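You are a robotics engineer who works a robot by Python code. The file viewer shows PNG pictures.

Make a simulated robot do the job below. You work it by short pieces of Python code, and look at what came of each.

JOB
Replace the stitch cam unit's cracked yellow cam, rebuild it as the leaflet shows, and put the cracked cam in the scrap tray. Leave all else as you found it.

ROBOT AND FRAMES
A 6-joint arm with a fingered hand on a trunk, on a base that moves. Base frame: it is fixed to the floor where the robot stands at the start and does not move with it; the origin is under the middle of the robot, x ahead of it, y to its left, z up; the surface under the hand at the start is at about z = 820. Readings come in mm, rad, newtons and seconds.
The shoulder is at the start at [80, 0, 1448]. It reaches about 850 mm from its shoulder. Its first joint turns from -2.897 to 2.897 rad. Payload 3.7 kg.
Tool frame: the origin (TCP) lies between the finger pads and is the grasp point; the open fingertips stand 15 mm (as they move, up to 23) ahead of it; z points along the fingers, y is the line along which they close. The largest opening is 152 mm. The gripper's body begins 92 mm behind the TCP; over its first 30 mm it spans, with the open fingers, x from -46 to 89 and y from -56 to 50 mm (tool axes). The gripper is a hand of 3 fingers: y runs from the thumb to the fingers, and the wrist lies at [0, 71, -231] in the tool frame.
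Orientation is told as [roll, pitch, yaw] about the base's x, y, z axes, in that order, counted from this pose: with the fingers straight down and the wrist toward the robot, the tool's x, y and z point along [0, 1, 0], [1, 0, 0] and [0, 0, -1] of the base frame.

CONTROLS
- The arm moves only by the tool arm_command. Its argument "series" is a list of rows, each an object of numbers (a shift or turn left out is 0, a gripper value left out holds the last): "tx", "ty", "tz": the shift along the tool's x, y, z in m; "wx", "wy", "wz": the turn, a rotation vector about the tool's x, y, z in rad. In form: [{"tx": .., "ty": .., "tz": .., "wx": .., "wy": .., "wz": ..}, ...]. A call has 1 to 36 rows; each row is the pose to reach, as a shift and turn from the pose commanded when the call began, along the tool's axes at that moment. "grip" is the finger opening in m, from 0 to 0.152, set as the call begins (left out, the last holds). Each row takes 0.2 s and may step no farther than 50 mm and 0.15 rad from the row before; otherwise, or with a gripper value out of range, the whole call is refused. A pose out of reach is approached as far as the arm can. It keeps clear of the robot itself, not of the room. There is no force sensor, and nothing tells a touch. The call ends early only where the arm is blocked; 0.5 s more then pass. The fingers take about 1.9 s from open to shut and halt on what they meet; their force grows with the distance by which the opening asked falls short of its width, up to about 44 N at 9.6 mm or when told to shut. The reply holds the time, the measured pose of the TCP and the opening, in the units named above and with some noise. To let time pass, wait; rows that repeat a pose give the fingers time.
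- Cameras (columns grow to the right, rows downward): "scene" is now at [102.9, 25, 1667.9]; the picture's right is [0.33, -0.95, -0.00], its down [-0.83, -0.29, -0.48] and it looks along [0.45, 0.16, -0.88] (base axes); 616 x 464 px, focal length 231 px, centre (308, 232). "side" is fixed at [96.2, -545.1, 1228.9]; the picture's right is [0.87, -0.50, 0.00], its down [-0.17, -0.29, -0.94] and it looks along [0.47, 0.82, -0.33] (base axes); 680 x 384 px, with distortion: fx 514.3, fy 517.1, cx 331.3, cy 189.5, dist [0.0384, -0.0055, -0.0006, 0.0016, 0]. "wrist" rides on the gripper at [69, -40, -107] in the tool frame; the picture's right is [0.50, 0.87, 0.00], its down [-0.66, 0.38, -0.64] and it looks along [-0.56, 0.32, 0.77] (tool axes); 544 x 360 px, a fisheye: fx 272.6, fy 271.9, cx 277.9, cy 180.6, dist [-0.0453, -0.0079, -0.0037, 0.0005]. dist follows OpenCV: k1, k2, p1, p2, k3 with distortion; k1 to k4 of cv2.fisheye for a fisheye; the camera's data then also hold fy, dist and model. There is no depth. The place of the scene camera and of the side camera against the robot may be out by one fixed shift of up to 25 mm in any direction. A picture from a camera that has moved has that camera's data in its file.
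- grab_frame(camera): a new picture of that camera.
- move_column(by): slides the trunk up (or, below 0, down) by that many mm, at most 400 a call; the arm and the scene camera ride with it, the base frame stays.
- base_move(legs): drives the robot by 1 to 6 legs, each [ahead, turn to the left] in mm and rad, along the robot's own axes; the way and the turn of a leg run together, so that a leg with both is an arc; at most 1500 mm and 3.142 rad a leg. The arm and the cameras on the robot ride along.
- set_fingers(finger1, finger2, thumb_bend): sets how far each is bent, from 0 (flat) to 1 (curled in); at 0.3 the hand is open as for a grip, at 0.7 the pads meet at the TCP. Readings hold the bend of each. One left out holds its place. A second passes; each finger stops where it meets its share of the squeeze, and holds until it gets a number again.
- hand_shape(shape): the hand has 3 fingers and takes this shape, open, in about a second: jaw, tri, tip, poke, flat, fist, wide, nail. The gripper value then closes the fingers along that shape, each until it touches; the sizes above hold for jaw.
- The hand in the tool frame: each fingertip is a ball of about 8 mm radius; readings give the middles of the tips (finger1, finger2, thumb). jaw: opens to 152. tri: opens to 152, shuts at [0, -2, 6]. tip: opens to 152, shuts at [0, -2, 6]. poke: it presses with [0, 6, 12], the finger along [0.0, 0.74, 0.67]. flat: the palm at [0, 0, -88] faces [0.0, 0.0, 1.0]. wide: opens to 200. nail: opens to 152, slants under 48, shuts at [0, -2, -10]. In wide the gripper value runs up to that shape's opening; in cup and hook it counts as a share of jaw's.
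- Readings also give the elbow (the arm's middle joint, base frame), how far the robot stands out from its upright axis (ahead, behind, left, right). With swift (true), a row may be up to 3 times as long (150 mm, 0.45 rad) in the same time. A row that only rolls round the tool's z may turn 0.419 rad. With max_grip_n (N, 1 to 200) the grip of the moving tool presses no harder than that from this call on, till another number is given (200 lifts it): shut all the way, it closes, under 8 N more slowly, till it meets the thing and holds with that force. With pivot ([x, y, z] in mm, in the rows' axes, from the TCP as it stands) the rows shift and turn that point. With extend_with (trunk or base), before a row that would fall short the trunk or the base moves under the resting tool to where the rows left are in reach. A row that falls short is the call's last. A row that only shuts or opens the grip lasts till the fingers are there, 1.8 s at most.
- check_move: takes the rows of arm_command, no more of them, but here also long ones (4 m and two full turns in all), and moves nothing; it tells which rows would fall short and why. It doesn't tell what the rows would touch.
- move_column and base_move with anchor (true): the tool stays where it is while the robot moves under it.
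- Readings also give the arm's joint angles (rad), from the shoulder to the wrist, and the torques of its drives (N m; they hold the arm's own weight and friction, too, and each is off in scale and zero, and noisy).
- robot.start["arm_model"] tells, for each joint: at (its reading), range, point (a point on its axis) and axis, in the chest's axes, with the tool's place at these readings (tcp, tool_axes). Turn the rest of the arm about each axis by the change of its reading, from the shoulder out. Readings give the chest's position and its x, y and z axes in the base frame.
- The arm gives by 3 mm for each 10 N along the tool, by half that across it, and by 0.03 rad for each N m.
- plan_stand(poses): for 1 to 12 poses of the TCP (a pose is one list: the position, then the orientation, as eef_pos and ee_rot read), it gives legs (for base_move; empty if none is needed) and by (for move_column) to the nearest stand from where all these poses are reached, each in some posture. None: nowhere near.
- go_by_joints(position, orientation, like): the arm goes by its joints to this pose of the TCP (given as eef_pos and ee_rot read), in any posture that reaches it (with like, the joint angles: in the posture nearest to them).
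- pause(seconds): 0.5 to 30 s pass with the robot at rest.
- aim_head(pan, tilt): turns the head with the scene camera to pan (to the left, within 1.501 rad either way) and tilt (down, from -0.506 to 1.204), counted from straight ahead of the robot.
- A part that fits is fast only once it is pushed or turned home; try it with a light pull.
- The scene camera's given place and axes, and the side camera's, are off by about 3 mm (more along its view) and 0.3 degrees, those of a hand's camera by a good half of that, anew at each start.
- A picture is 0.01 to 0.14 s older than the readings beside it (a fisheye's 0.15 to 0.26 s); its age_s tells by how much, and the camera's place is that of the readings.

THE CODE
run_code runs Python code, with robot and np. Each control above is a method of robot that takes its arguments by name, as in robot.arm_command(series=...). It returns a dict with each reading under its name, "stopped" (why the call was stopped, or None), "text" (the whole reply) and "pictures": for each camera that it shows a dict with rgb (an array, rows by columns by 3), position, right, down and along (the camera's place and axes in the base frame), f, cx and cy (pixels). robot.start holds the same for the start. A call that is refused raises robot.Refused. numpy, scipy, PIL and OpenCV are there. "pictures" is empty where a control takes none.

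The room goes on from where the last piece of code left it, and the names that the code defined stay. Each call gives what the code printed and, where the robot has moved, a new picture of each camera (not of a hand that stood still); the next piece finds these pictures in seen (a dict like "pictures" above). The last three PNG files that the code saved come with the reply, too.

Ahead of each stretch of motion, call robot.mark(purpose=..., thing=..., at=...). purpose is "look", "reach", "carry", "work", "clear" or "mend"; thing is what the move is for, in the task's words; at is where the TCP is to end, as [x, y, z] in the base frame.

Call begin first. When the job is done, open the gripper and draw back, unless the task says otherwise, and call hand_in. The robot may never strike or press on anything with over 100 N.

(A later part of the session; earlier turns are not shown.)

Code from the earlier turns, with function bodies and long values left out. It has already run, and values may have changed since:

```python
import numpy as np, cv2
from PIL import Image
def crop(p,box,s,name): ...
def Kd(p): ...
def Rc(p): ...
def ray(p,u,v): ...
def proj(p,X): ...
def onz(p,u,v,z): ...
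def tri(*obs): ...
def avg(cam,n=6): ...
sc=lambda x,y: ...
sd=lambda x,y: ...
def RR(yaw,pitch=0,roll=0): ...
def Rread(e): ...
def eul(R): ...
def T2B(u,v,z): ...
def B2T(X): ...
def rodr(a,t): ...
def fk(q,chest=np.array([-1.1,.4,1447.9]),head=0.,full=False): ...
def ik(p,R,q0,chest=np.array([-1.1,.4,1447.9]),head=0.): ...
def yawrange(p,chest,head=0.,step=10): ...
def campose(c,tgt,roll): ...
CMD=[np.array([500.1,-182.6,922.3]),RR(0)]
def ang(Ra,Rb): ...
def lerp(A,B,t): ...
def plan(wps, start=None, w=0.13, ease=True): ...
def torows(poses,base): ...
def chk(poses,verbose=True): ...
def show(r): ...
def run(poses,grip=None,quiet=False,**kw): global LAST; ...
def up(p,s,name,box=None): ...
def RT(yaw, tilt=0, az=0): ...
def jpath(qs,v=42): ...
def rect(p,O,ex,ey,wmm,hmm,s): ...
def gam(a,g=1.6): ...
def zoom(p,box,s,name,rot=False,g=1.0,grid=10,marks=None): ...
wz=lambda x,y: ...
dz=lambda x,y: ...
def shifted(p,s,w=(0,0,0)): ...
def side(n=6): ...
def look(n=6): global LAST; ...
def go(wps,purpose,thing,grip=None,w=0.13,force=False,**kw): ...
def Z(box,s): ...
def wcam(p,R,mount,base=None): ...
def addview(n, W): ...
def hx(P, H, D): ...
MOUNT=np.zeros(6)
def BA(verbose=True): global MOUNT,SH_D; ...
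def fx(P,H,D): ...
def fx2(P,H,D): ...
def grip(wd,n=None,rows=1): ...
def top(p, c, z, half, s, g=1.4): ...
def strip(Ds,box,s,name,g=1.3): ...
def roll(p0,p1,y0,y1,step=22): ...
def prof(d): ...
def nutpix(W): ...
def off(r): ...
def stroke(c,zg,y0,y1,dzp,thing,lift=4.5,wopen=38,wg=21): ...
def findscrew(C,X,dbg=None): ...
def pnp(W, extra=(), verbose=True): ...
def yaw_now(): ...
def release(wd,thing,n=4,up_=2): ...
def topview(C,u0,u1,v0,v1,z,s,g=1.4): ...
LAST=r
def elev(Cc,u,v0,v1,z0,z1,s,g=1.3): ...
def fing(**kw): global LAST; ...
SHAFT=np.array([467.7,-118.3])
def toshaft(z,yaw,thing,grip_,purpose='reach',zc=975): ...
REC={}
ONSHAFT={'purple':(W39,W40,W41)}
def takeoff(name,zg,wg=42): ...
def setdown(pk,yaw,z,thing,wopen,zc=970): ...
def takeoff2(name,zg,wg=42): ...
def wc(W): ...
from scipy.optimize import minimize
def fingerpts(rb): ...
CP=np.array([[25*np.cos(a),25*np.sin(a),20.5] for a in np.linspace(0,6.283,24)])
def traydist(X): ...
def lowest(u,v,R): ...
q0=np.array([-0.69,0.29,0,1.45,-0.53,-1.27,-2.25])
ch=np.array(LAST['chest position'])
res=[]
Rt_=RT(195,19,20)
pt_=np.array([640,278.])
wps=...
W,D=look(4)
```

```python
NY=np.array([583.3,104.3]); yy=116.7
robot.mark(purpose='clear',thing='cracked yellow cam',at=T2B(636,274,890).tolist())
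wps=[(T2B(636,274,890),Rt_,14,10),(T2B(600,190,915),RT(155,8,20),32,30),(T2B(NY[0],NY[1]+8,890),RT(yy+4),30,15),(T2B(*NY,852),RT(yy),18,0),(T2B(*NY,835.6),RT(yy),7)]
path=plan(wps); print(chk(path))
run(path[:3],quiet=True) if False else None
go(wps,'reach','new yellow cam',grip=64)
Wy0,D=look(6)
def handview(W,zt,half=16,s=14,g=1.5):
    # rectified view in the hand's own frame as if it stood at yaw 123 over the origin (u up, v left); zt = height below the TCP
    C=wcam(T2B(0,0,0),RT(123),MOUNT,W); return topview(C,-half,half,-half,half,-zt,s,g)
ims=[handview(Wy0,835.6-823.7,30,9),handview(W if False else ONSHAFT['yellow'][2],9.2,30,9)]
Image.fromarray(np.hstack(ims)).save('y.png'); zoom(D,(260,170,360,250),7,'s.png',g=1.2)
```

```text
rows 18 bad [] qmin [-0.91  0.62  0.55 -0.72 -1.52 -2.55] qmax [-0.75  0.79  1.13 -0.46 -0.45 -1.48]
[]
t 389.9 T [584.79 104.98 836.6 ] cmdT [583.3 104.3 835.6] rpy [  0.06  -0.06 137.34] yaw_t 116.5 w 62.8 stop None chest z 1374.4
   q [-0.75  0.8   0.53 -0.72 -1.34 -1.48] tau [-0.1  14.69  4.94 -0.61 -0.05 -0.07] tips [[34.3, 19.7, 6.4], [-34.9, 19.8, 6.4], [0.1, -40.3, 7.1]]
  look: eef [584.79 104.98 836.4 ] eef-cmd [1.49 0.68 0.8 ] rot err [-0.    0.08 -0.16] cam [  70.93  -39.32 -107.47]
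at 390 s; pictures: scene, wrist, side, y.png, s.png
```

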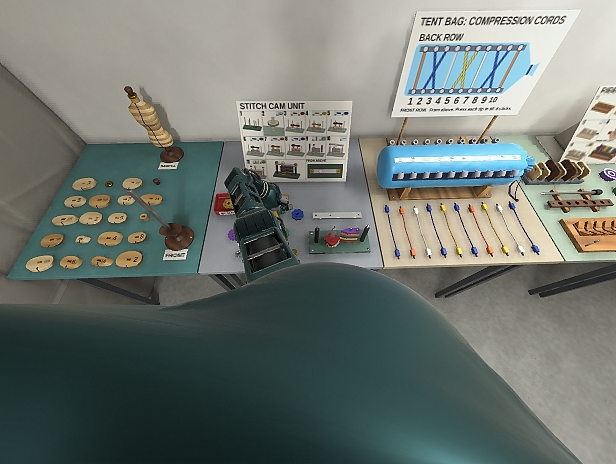

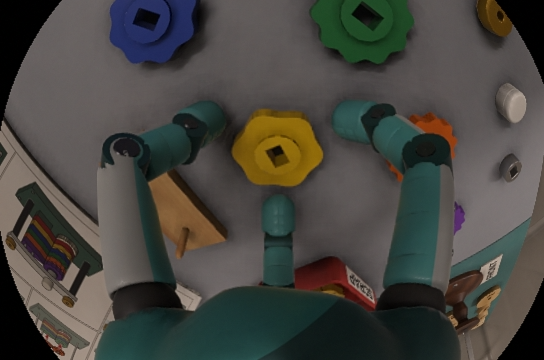

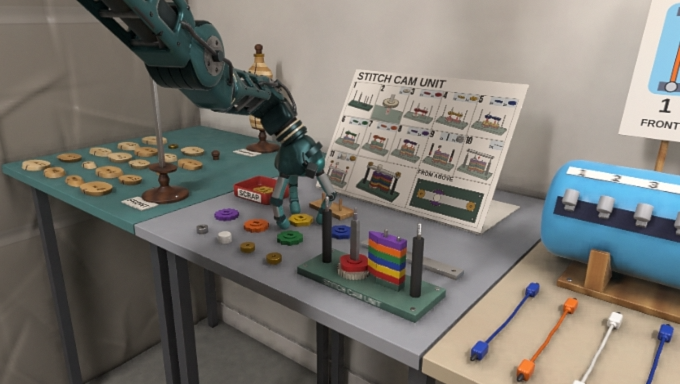

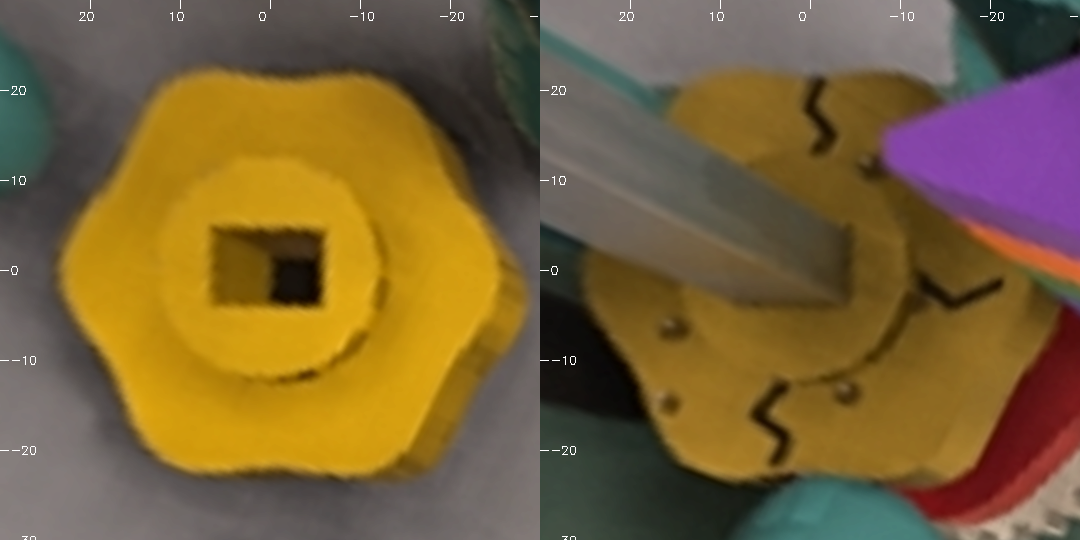

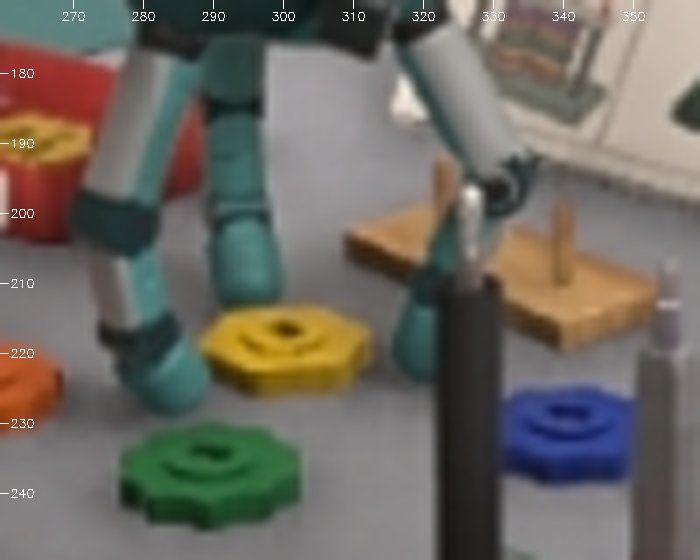

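```python
robot.mark(purpose='reach',thing='new yellow cam',at=T2B(*NY,834).tolist())
run([(T2B(*NY,834.0),RT(yy))],grip=42,max_grip_n=15)
print(LAST['gripper_width'])
Wy1,D=look(6)
Image.fromarray(np.hstack([handview(Wy0,836.4-823.7,30,9),handview(Wy1,B2T(Wy1['eef'])[2]-823.7,30,9)])).save('y.png'); zoom(D,(260,170,360,250),7,'s.png',g=1.2)
```

```text
t 391.1 T [584.   104.31 833.2 ] cmdT [583.3 104.3 834. ] rpy [  0.17  -0.06 137.34] yaw_t 116.5 w 49.9 stop None chest z 1374.4
   q [-0.75  0.81  0.5  -0.72 -1.33 -1.46] tau [-0.37 13.08  5.15 -0.61 -0.05 -0.05] tips [[26.2, 14.7, 5.0], [-26.1, 15.3, 5.0], [0.0, -31.1, 5.5]]
49.9
  look: eef [583.69 104.33 833.6 ] eef-cmd [ 0.39  0.03 -0.4 ] rot err [-0.    0.08 -0.16] cam [  69.83  -40.07 -108.57]
at 392 s; pictures: scene, wrist, side, y.png, s.png
```

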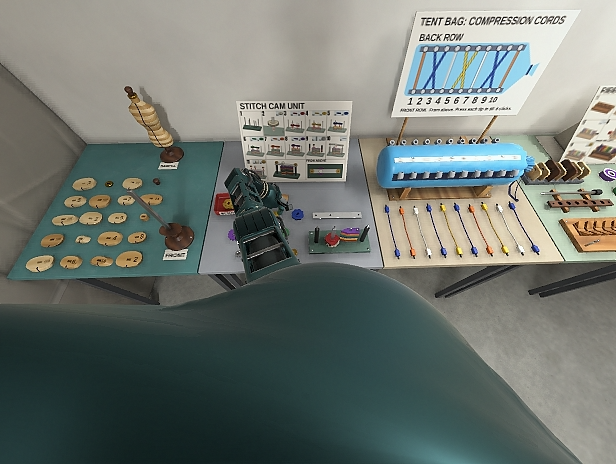

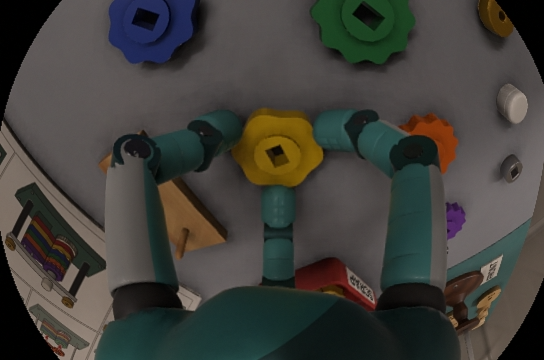

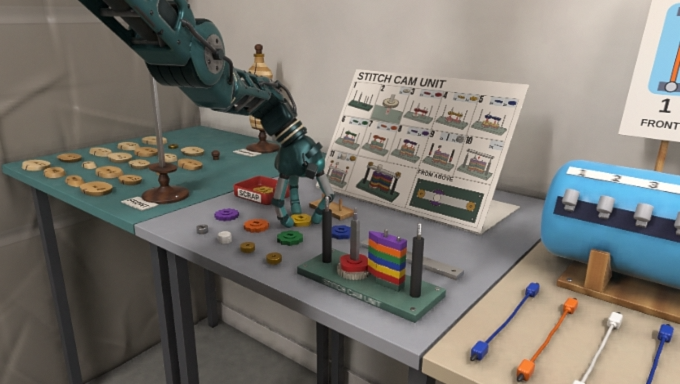

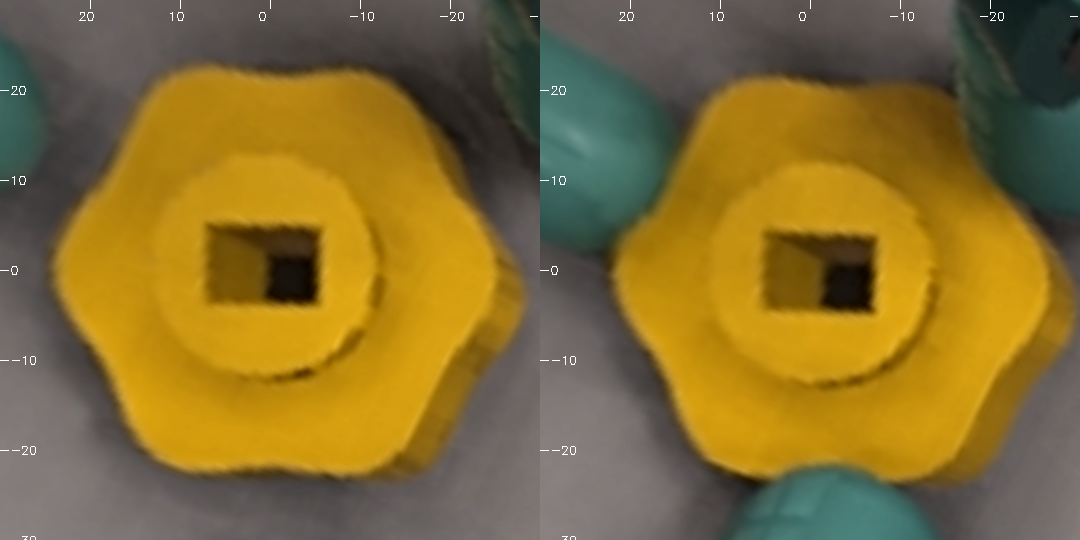

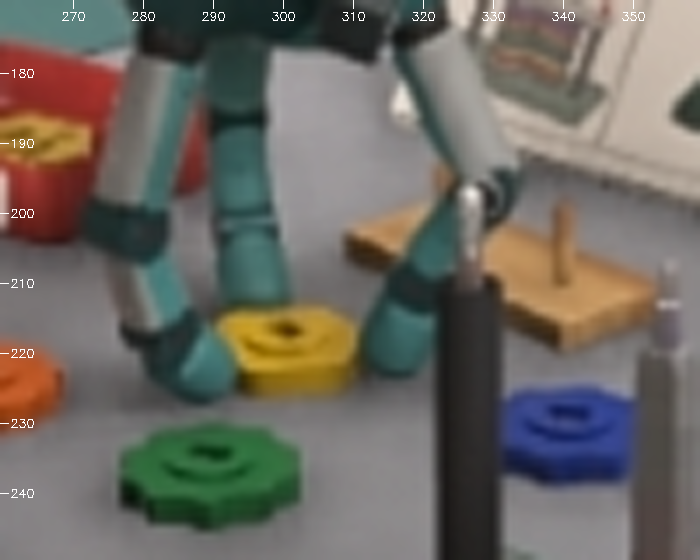

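```python
robot.mark(purpose='carry',thing='new yellow cam',at=T2B(*NY,848).tolist())
run([(T2B(*NY,z),RT(yy)) for z in (834.6,835.2,835.8,837.5,842,848)])
Wy2,D=look(6)
Image.fromarray(np.hstack([handview(Wy1,10,30,9),handview(Wy2,10,30,9)])).save('y.png'); zoom(D,(260,170,360,250),7,'s.png',g=1.2)
```

```text
t 393.2 T [583.59 103.51 848.3 ] cmdT [583.3 104.3 848. ] rpy [  0.06  -0.06 137.34] yaw_t 116.5 w 48.9 stop None chest z 1374.4
   q [-0.75  0.77  0.64 -0.71 -1.4  -1.53] tau [-0.23 14.35  5.37 -0.61 -0.06 -0.02] tips [[25.5, 15.2, 5.4], [-24.6, 15.1, 4.5], [0.3, -30.1, 5.4]]
  look: eef [583.63 103.6  848.4 ] eef-cmd [ 0.33 -0.7   0.4 ] rot err [-0.    0.08 -0.16] cam [  69.14  -38.76 -107.27]
at 394 s; pictures: scene, wrist, side, y.png, s.png
```

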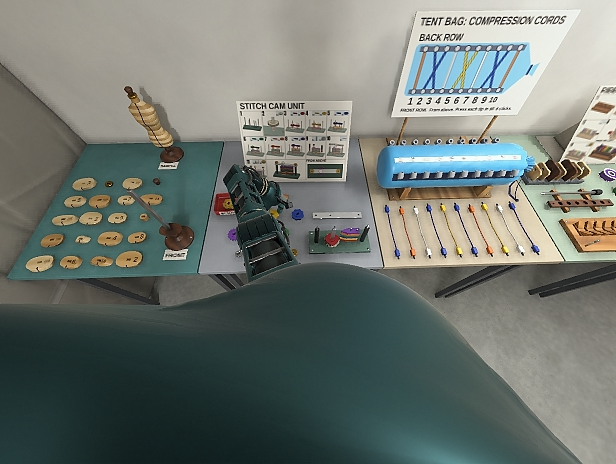

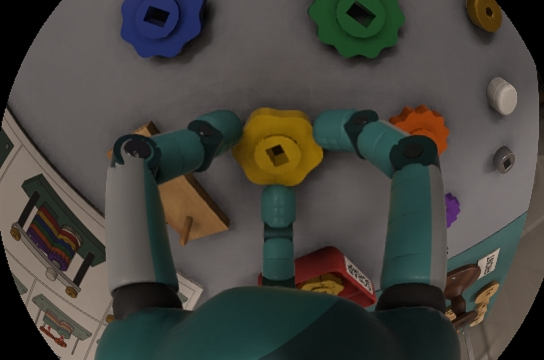

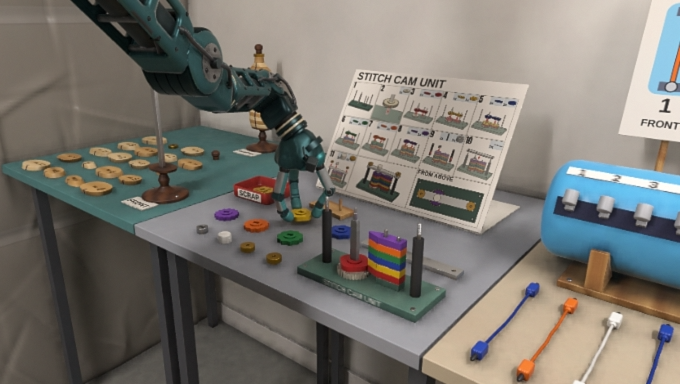

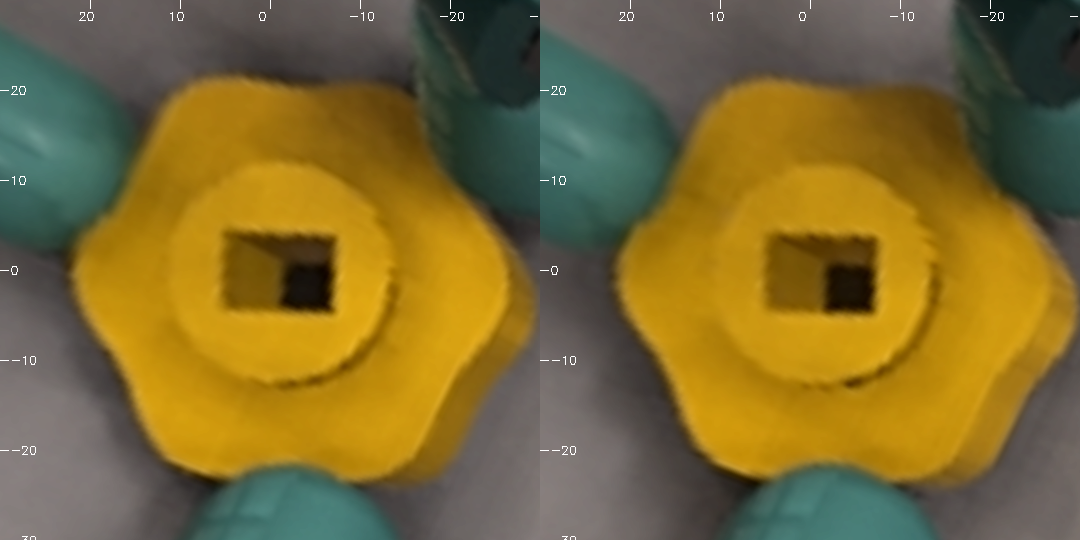

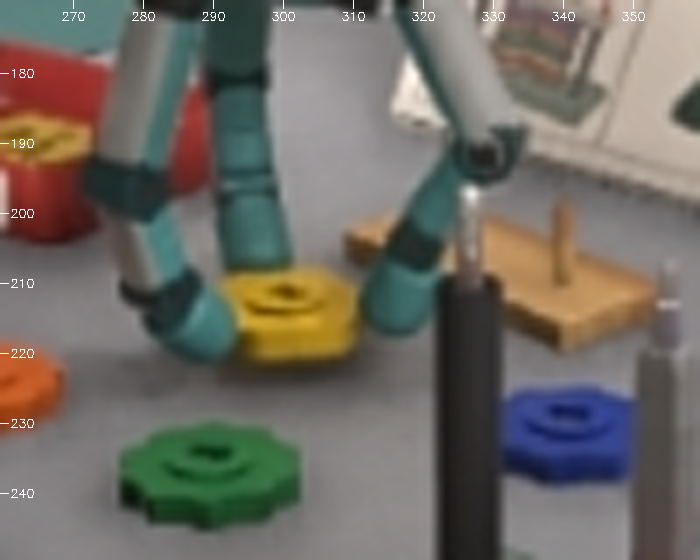

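```python
def carry2shaft(z,yaw,thing,c2=None,zc=978):
    c2=SHAFT if c2 is None else np.array(c2)
    c=B2T(CMD[0]); y0=yaw_now(); d=c2-c[:2]; L=np.linalg.norm(d); e=d/L
    wps=[(T2B(c[0],c[1],866),RT(y0),12,8),(T2B(*(c[:2]+e*15),910),RT(y0),28,25),(T2B(*(c2-e*min(115,L*.7)),zc),RT(yaw+(y0-yaw)*.3),38,25),(T2B(*(c2-e*4),zc),RT(yaw),30,8),(T2B(*c2,z),RT(yaw),8)]
    return go(wps,'carry',thing)
carry2shaft(961,123,'new yellow cam')
Wy3,D=look(8); C=pnp(Wy3)
def elevview(D,z0,z1,half=40,s=8,c=None):
    c=SHAFT if c is None else c
    P=T2B(c[0],c[1],z1); a=D['position']-P; a[2]=0; a/=np.linalg.norm(a); rt=np.cross([0,0,1],a)
    im=gam(rect(D,P-rt*half,rt,np.array([0,0,-1.]),2*half,z1-z0,s),1.3).copy()
    for z in range(int(np.ceil(z0/10))*10,int(z1),10):
        Y=int((z1-z)*s); cv2.line(im,(0,Y),(8,Y),(255,255,255),1); cv2.putText(im,str(z),(10,Y+4),0,.4,(255,255,255),1)
    return im
Image.fromarray(np.hstack([handview(Wy2,11.7,30,9),handview(Wy3,11.7,30,9)])).save('y.png'); Image.fromarray(elevview(D,890,970,50)).save('s.png')
```

```text
t 396.8 T [ 467.98 -118.61  961.3 ] cmdT [ 467.7 -118.3  961. ] rpy [ -0.17  -0.06 143.58] yaw_t 122.8 w 42.2 stop None chest z 1374.4
   q [-0.28  0.28  1.96 -0.54 -1.74 -2.46] tau [-0.36  8.8   5.42 -0.47  0.45 -0.02] tips [[26.0, 14.9, 6.8], [-24.8, 15.2, 5.8], [-0.2, -29.4, 6.0]]
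  look: eef [ 467.96 -118.39  961.5 ] eef-cmd [ 0.26 -0.09  0.5 ] rot err [ 0.14 -0.1  -0.27] cam [  69.88  -39.96 -107.11]
  pnp n 1 cost 1.4 hand [ 468.76 -118.73  961.74] hand-cmd [ 1.06 -0.43  0.74]
at 397 s; pictures: scene, wrist, side, y.png, s.png
```

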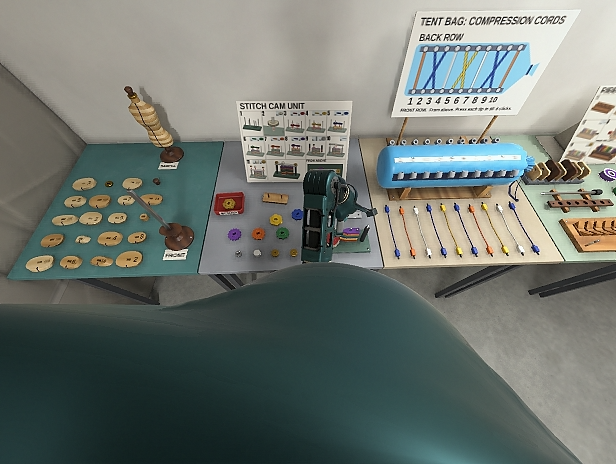

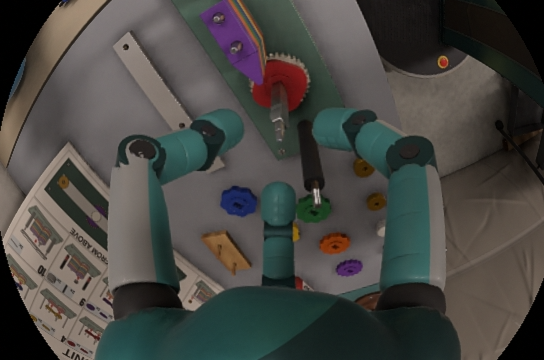

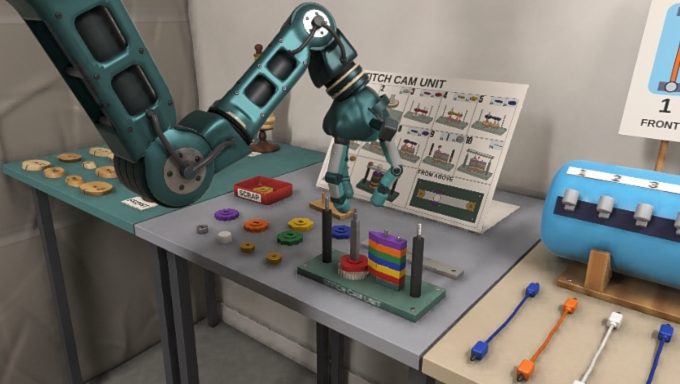

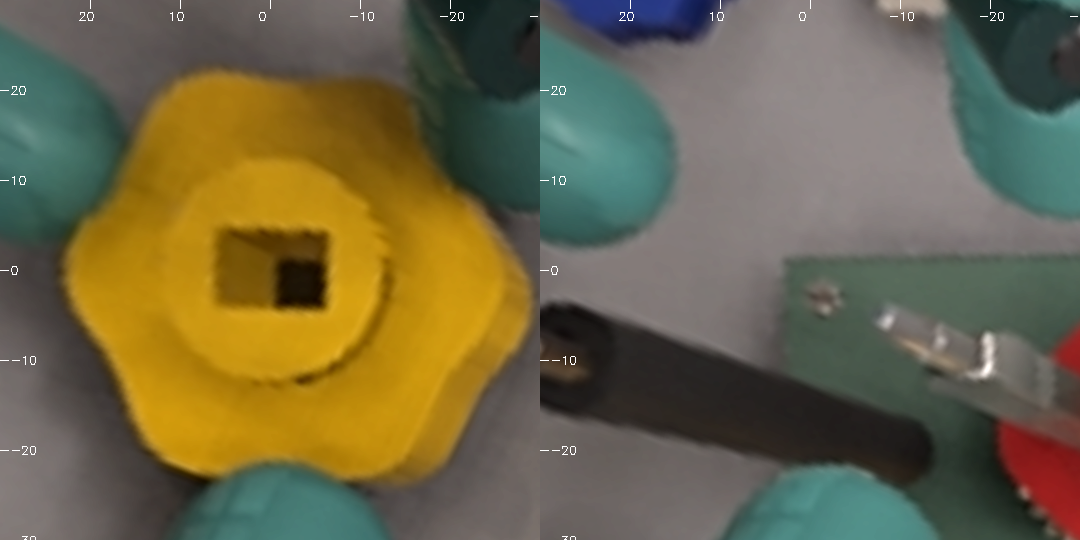

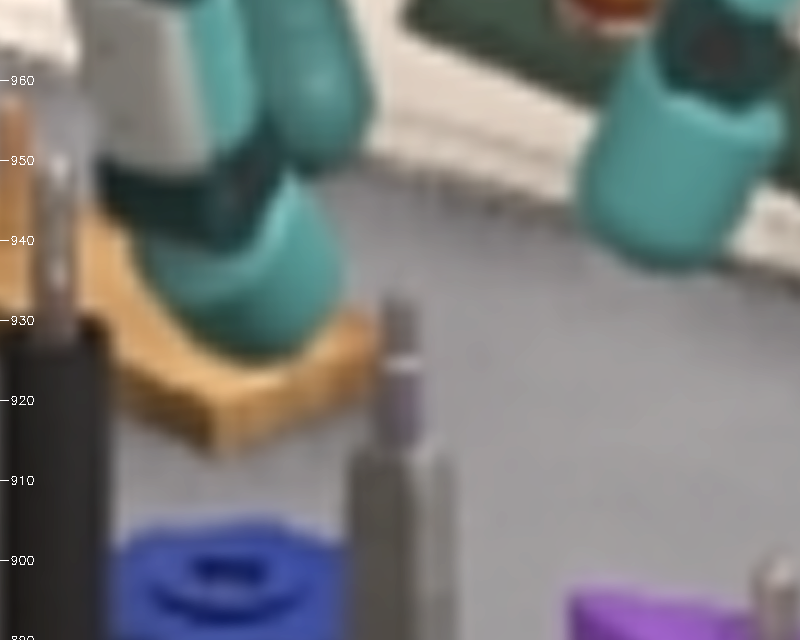

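```python
S=avg('scene',6) ; D=side(8)
ims=[topview(C,545,625,64,144,823.7,6),topview(S,545,625,64,144,823.7,6),topview(D,545,625,64,144,823.7,6)]
Image.fromarray(np.hstack(ims)).save('y.png'); zoom(D,(260,190,360,260),9,'s.png',g=1.2)
for k in ('purple','orange','green','blue'):
    print(k,[ (np.round(np.linalg.norm(w['tips'][:,:2],axis=1),1),w['width'],B2T(w['eef'])[2]) for w in REC[k]])
ims=[handview(REC[k][i],11.7,30,5) for i in (0,1) for k in ('purple','orange','green','blue')]
Image.fromarray(np.vstack([np.hstack(ims[:4]),np.hstack(ims[4:])])).save('g.png')
```

```text
purple [(array([30.4, 29. , 29.8]), 47.9, np.float64(836.2)), (array([41.5, 42.2, 40.7]), 66.8, np.float64(837.7))]
orange [(array([30.3, 28.9, 30. ]), 46.0, np.float64(835.2)), (array([41.6, 42.1, 41. ]), 66.0, np.float64(834.8))]
green [(array([29.3, 29.8, 29.7]), 48.1, np.float64(834.6)), (array([41.6, 39.6, 41.5]), 64.6, np.float64(836.3))]
blue [(array([29.9, 28.5, 29.5]), 47.6, np.float64(834.9)), (array([42.1, 41.3, 41.1]), 65.3, np.float64(836.0))]
at 397 s; pictures: y.png, s.png, g.png
```

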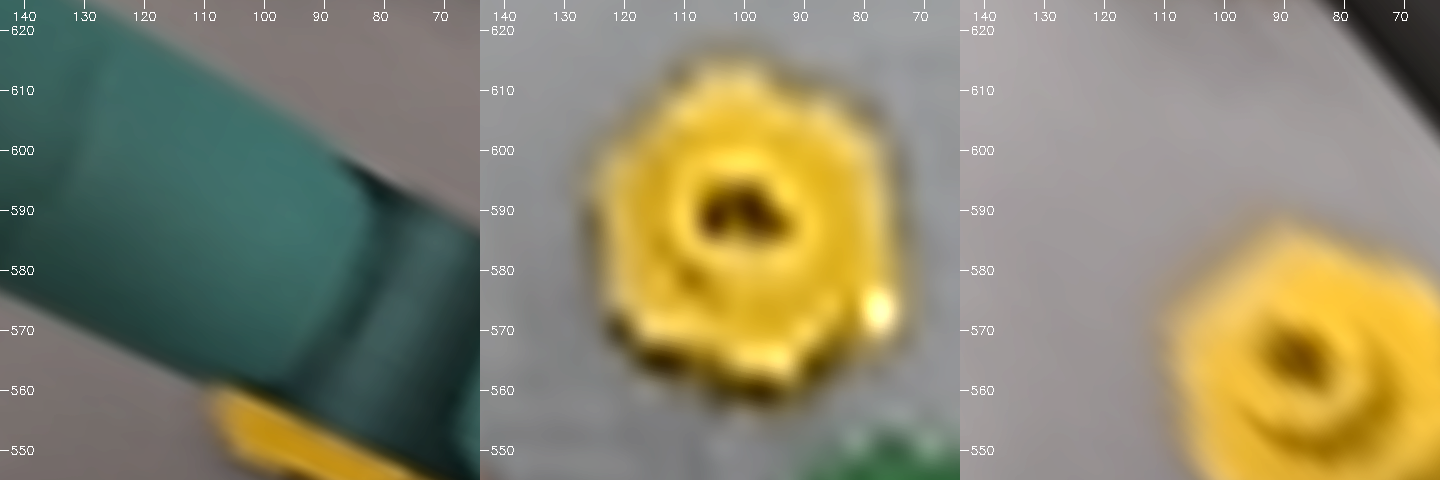

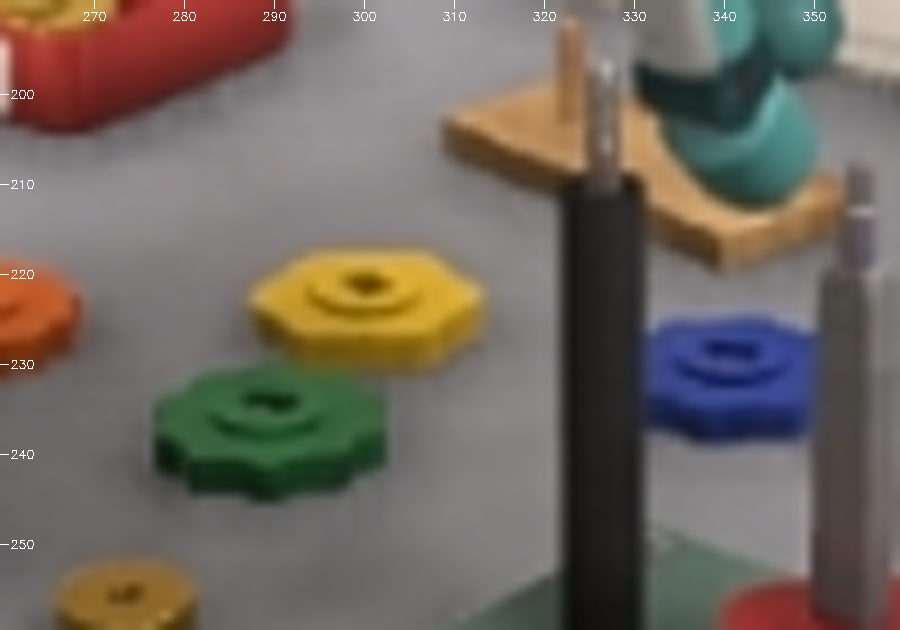

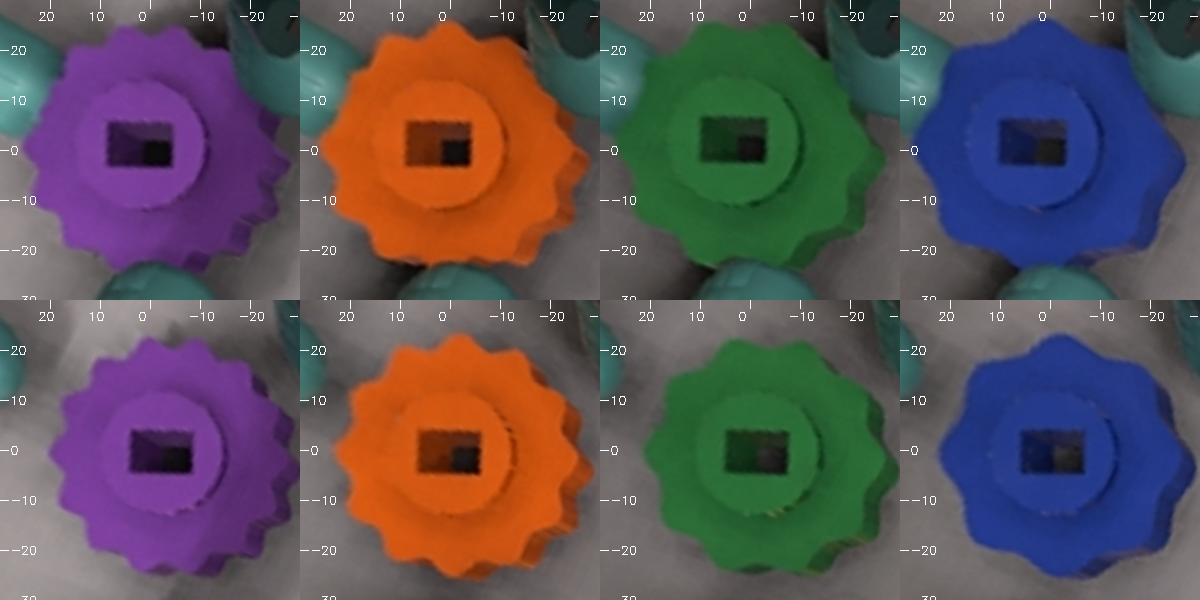

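```python
for cz in (1374,1350,1330):
    ch=np.array([-.7,-.2,cz])
    print(cz,[y for y in range(80,125,2) if ik(T2B(565.5,88,831),RT(y),np.array([-0.75,0.8,0,0.53,-0.72,-1.34,-1.48]),ch)[1]][:3],
      'shaft', [z for z in (860,900,940,960,978) if ik(T2B(*SHAFT,z),RT(123),np.array(LAST['joint angles']),ch)[1]])
print(ik(T2B(565.5,88,831),RT(98),np.array([-0.75,0.8,0,0.53,-0.72,-1.34,-1.48]),np.array(LAST['chest position'])))
c=robot.check_move(series=torows([(T2B(550,60,960),RT(108)),(T2B(565.5,88,880),RT(100)),(T2B(565.5,88,831),RT(100)),(T2B(565.5,88,831),RT(98)),(T2B(565.5,88,831),RT(94))],CMD)); print(c['text'])
```

```text
1374 [96, 98, 100] shaft [860, 900, 940, 960, 978]
1350 [84, 86, 88] shaft [860, 900, 940, 960, 978]
1330 [80, 82, 84] shaft [860, 900, 940, 960, 978]
(array([-0.73,  0.81,  0.  ,  0.49, -0.68, -1.51, -1.22]), True)
every row is in reach
fingertips at the last pose, as now bent (base frame): [[467.0, 286.0, 825.0], [514.0, 307.0, 825.0], [510.0, 256.0, 825.0]]
at 397 s; pictures: scene, wrist, side
```

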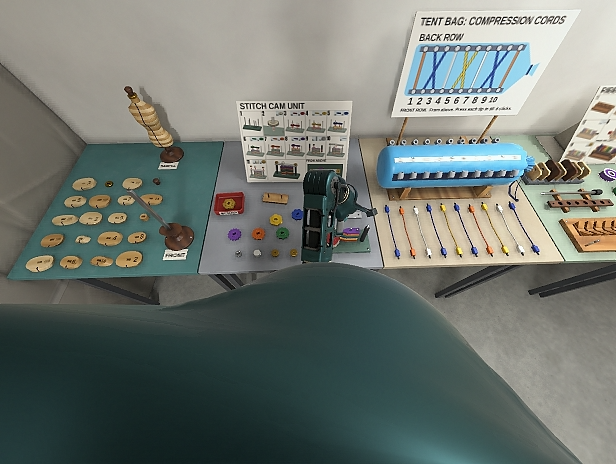

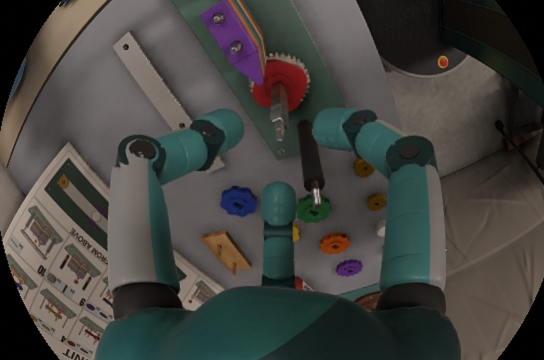

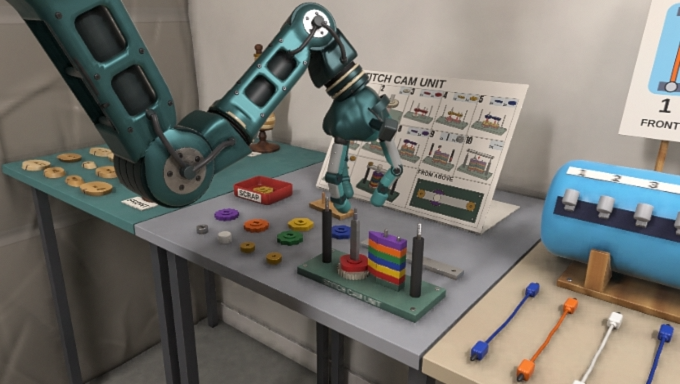

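```python
NY=np.array([565.5,88.]); yy=98
def fromshaft(pk,yaw,z,thing,grip_,purpose='reach',zc=972,vup=12):
    c=B2T(CMD[0]); d=np.array(pk)-c[:2]; L=np.linalg.norm(d); e=d/L; y0=yaw_now()
    w1=c[:2]+e*min(80,L*.55); w2=np.array(pk)-e*10
    wps=[(T2B(c[0],c[1],zc),RT(y0),vup,6),(T2B(*w1,zc+2),RT(y0+(yaw-y0)*.4),32,22),(T2B(*w2,895),RT(yaw),38,25),(T2B(*pk,z),RT(yaw),18)]
    return go(wps,purpose,thing,grip=grip_)
fromshaft(NY,yy,850,'new yellow cam',58,purpose='mend')
W,D=look(6); C=wc(W)
Image.fromarray(np.hstack([handview(W,B2T(W['eef'])[2]-822.2,30,9),topview(C,535,595,58,118,822.2,9)])).save('y.png')
```

```text
t 400.0 T [566.05  88.03 850.  ] cmdT [565.5  88.  850. ] rpy [ -0.17   0.11 119.06] yaw_t 98.3 w 57.4 stop None chest z 1374.4
   q [-0.73  0.76  0.67 -0.68 -1.61 -1.3 ] tau [-0.44 13.36  5.58 -0.65 -0.35 -0.08] tips [[32.8, 19.3, 7.9], [-32.0, 18.6, 6.1], [-0.7, -37.2, 6.3]]
  look: eef [565.94  87.75 850.2 ] eef-cmd [ 0.44 -0.25  0.2 ] rot err [ 0.04 -0.31  0.26] cam [  69.    -40.51 -106.47]
at 400 s; pictures: scene, wrist, side, y.png
```

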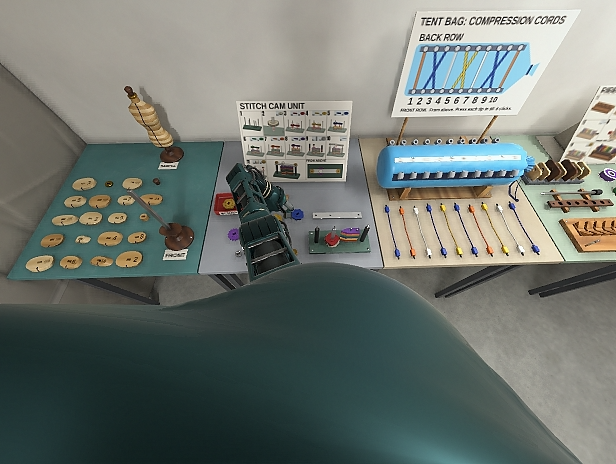

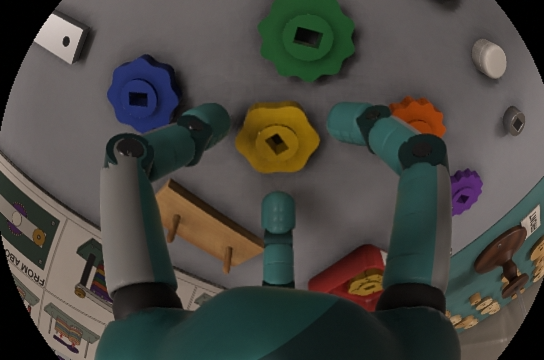

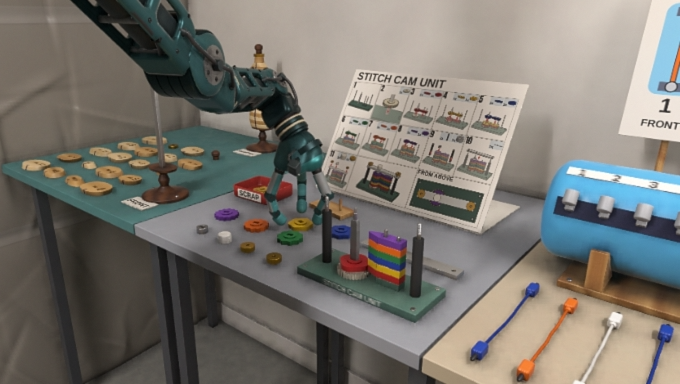

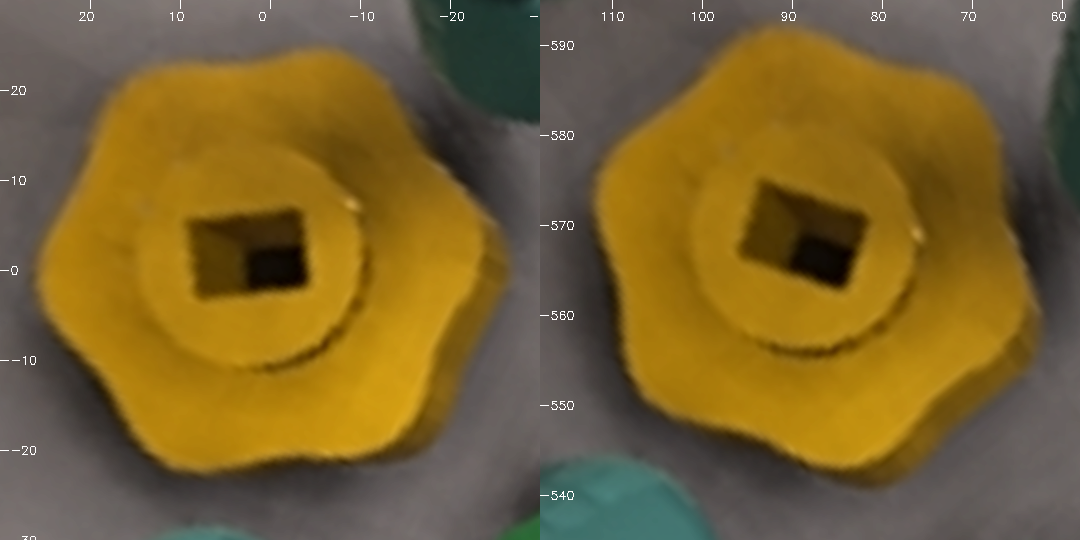

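```python
from scipy.ndimage import map_coordinates, gaussian_filter
def holefit(W,zt,x0=None,a=12.4,b=8.5,verbose=True,free=True):
    C=wcam(T2B(0,0,0),RT(123),MOUNT,W); g=np.log(gaussian_filter(W['rgb'].astype(float).sum(2),.4)+20)
    def samp(P):
        X=np.array([T2B(p[0],p[1],-zt) for p in P]); uv=proj(C,X); return map_coordinates(g,[uv[:,1],uv[:,0]],order=3,prefilter=True)
    # sample once on a fine grid
    s=10;h=14; uu,vv=np.meshgrid(np.arange(-h*s,h*s+1)/s,np.arange(-h*s,h*s+1)/s,indexing='ij')
    e1,e2=T2B(1,0,0),T2B(0,1,0); X=uu[...,None]*e1+vv[...,None]*e2+[0,0,-zt]; uv=proj(C,X.reshape(-1,3))
    G=map_coordinates(g,[uv[:,1],uv[:,0]],order=3).reshape(uu.shape)
    t=np.linspace(-.4,.4,15)
    def score(x):
        cu,cv,an,A,B=x; d=np.array([-np.sin(np.radians(an)),np.cos(np.radians(an))]); n=np.array([d[1],-d[0]]); c=np.array([cu,cv]); tot=0
        for nn,dd,H,L in ((n,d,B/2,A),(-n,d,B/2,A),(d,n,A/2,B),(-d,n,A/2,B)):
            P=c+nn*H+t[:,None]*dd*L
            o=(P+nn*.35+h)*s; i=(P-nn*.35+h)*s
            df=(map_coordinates(G,o.T,order=1)-map_coordinates(G,i.T,order=1)); tot+=np.sum(np.sign(df)*np.sqrt(np.abs(df)+1e-3))
        return -tot
    best=min(((score([cu,cv,an,a,b]),cu,cv,an) for cu in np.arange(-3,3.1,.5) for cv in np.arange(-4.5,4.6,.5) for an in (-6,0,6)))
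    r=minimize(score,[*best[1:],a,b],method='Nelder-Mead',options=dict(initial_simplex=np.vstack([[*best[1:],a,b],np.array([*best[1:],a,b])+np.diag([.3,.3,2,.3,.3])]),xatol=.01,fatol=.001))
    if verbose: print('  hole at zt %.1f: du %.2f dv %.2f ang %.1f size %.2f x %.2f'%(zt,*r.x))
    return r.x
holefit(W,28); holefit(Wy2,11.7)
for k in ('purple','orange','green','blue'): print(k); holefit(REC[k][0],7); holefit(REC[k][1],B2T(REC[k][1]['eef'])[2]-822.2)
NY=np.array([568.5,88.4]); yy=103
go([(T2B(*NY,838),RT(yy),7,0),(T2B(*NY,832.3),RT(yy),3)],'mend','new yellow cam',grip=55)
Wy0,D=look(6); holefit(Wy0,B2T(Wy0['eef'])[2]-822.2); print(Wy0['tips'],LAST['joint torques'])
zoom(D,(260,190,360,260),9,'s.png',g=1.2); Image.fromarray(handview(Wy0,10.5,40,8)).save('y.png')
```

```text
hole at zt 28.0: du 1.87 dv 2.45 ang 6.0 size 12.36 x 8.41
  hole at zt 11.7: du 0.19 dv -0.00 ang -2.0 size 12.13 x 8.48
purple
  hole at zt 7.0: du -0.31 dv -0.86 ang -1.2 size 12.24 x 8.30
  hole at zt 15.5: du 0.93 dv 0.11 ang -1.6 size 12.49 x 8.44
orange
  hole at zt 7.0: du -0.21 dv -0.54 ang -0.8 size 12.31 x 8.42
  hole at zt 12.6: du -0.04 dv 0.86 ang -1.5 size 12.29 x 8.41
green
  hole at zt 7.0: du 0.61 dv 0.36 ang -1.2 size 12.47 x 8.52
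  hole at zt 14.1: du 0.38 dv 0.21 ang -2.3 size 12.61 x 8.60
blue
  hole at zt 7.0: du 0.06 dv 0.52 ang -1.5 size 12.65 x 8.63
  hole at zt 13.8: du 0.36 dv 0.90 ang -1.1 size 12.59 x 8.65
t 401.6 T [569.05  88.6  835.5 ] cmdT [568.5  88.4 832.3] rpy [  0.06   0.17 123.59] yaw_t 102.8 w 55.0 stop None chest z 1374.7
   q [-0.73  0.79  0.54 -0.69 -1.49 -1.31] tau [-0.16 10.81  4.16 -0.07  0.09  0.06] tips [[31.3, 18.0, 6.4], [-31.7, 18.7, 6.3], [-0.4, -35.8, 5.8]]
  look: eef [569.05  88.6  835.4 ] eef-cmd [0.55 0.2  3.1 ] rot err [-0.08  0.02 -0.21] cam [  70.51  -40.5  -106.29]
  hole at zt 13.2: du -1.29 dv 1.02 ang 1.9 size 12.38 x 8.52
[[ 31.3  18.    6.4]
 [-31.7  18.7   6.3]
 [ -0.4 -35.8   5.8]] [-0.55, 11.19, 0.67, 3.83, -0.15, 0.18, 0.12]
at 402 s; pictures: scene, wrist, side, s.png, y.png
```

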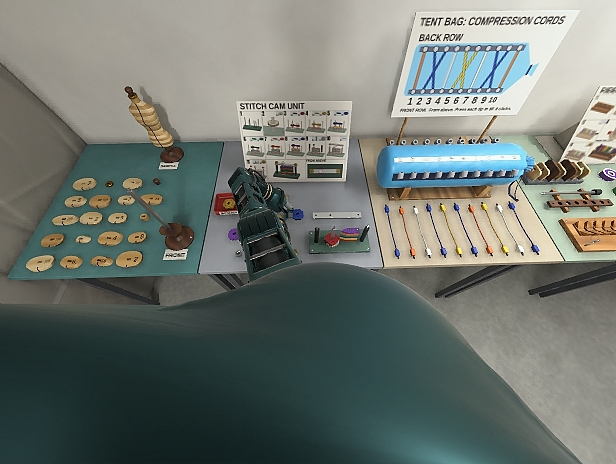

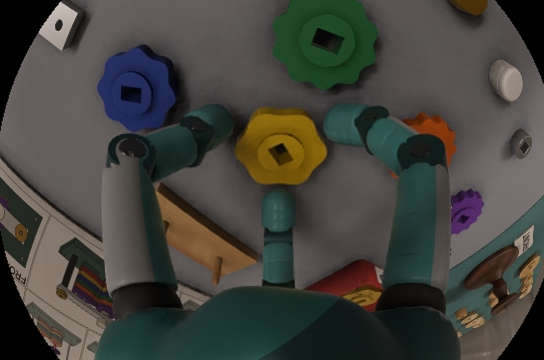

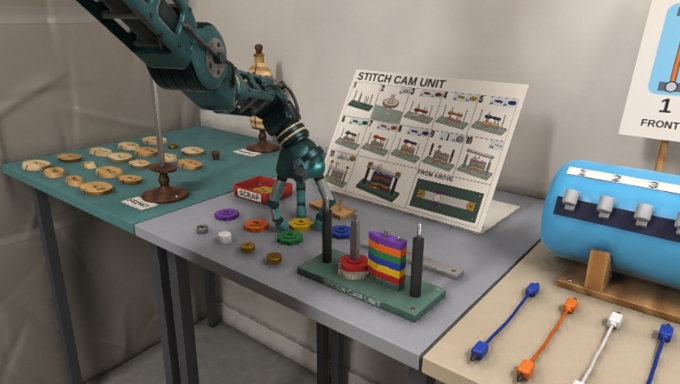

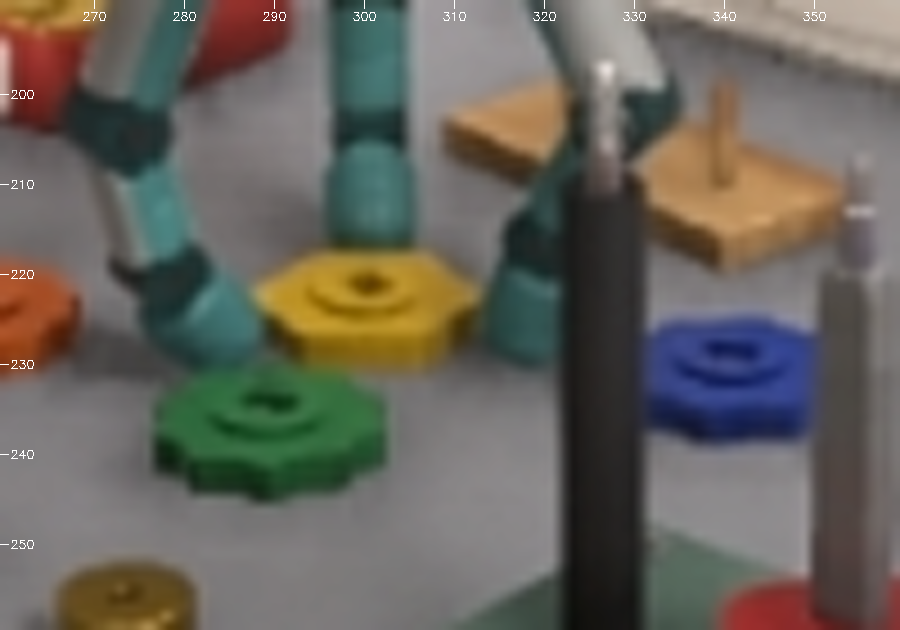

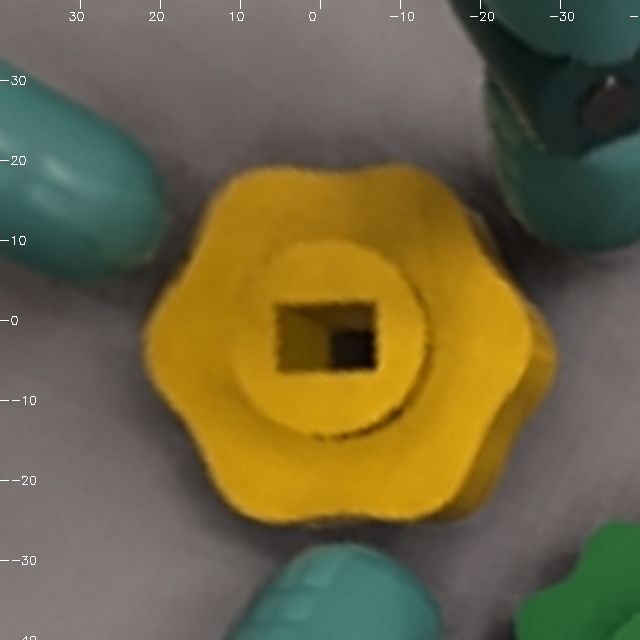

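```python
robot.mark(purpose='mend',thing='new yellow cam',at=CMD[0].tolist())
grip(32,20)
Wy1,D=look(6); holefit(Wy1,B2T(Wy1['eef'])[2]-822.2); print(Wy1['tips'],np.linalg.norm(Wy1['tips'][:,:2],axis=1),LAST['joint torques'],LAST['bend'])
zoom(D,(260,190,360,260),9,'s.png',g=1.2); Image.fromarray(np.hstack([handview(Wy2,10.5,40,8),handview(Wy1,10.5,40,8)])).save('y.png')
```

```text
t 402.8 T [570.07  89.6  834.5 ] cmdT [568.5  88.4 832.3] rpy [ -0.06   0.06 123.59] yaw_t 102.8 w 46.2 stop None chest z 1374.5
   q [-0.73  0.79  0.55 -0.69 -1.49 -1.31] tau [-0.72 11.63  4.04 -0.59  0.1   0.1 ] tips [[26.8, 15.1, 5.1], [-25.5, 14.0, 5.2], [0.0, -29.6, 5.9]]
  look: eef [570.07  89.6  834.5 ] eef-cmd [1.57 1.2  2.2 ] rot err [-0.11 -0.14 -0.21] cam [  71.02  -40.72 -106.25]
  hole at zt 12.3: du -1.01 dv 1.49 ang -0.9 size 12.37 x 8.56
[[ 26.8  15.1   5.1]
 [-25.1  14.8   5.2]
 [ -0.7 -28.5   4.6]] [30.76 29.14 28.51] [-0.32, 11.42, 0.68, 4.56, -0.4, 0.05, 0.09] [0.59, 0.59, 0.58]
at 403 s; pictures: scene, wrist, side, s.png, y.png
```

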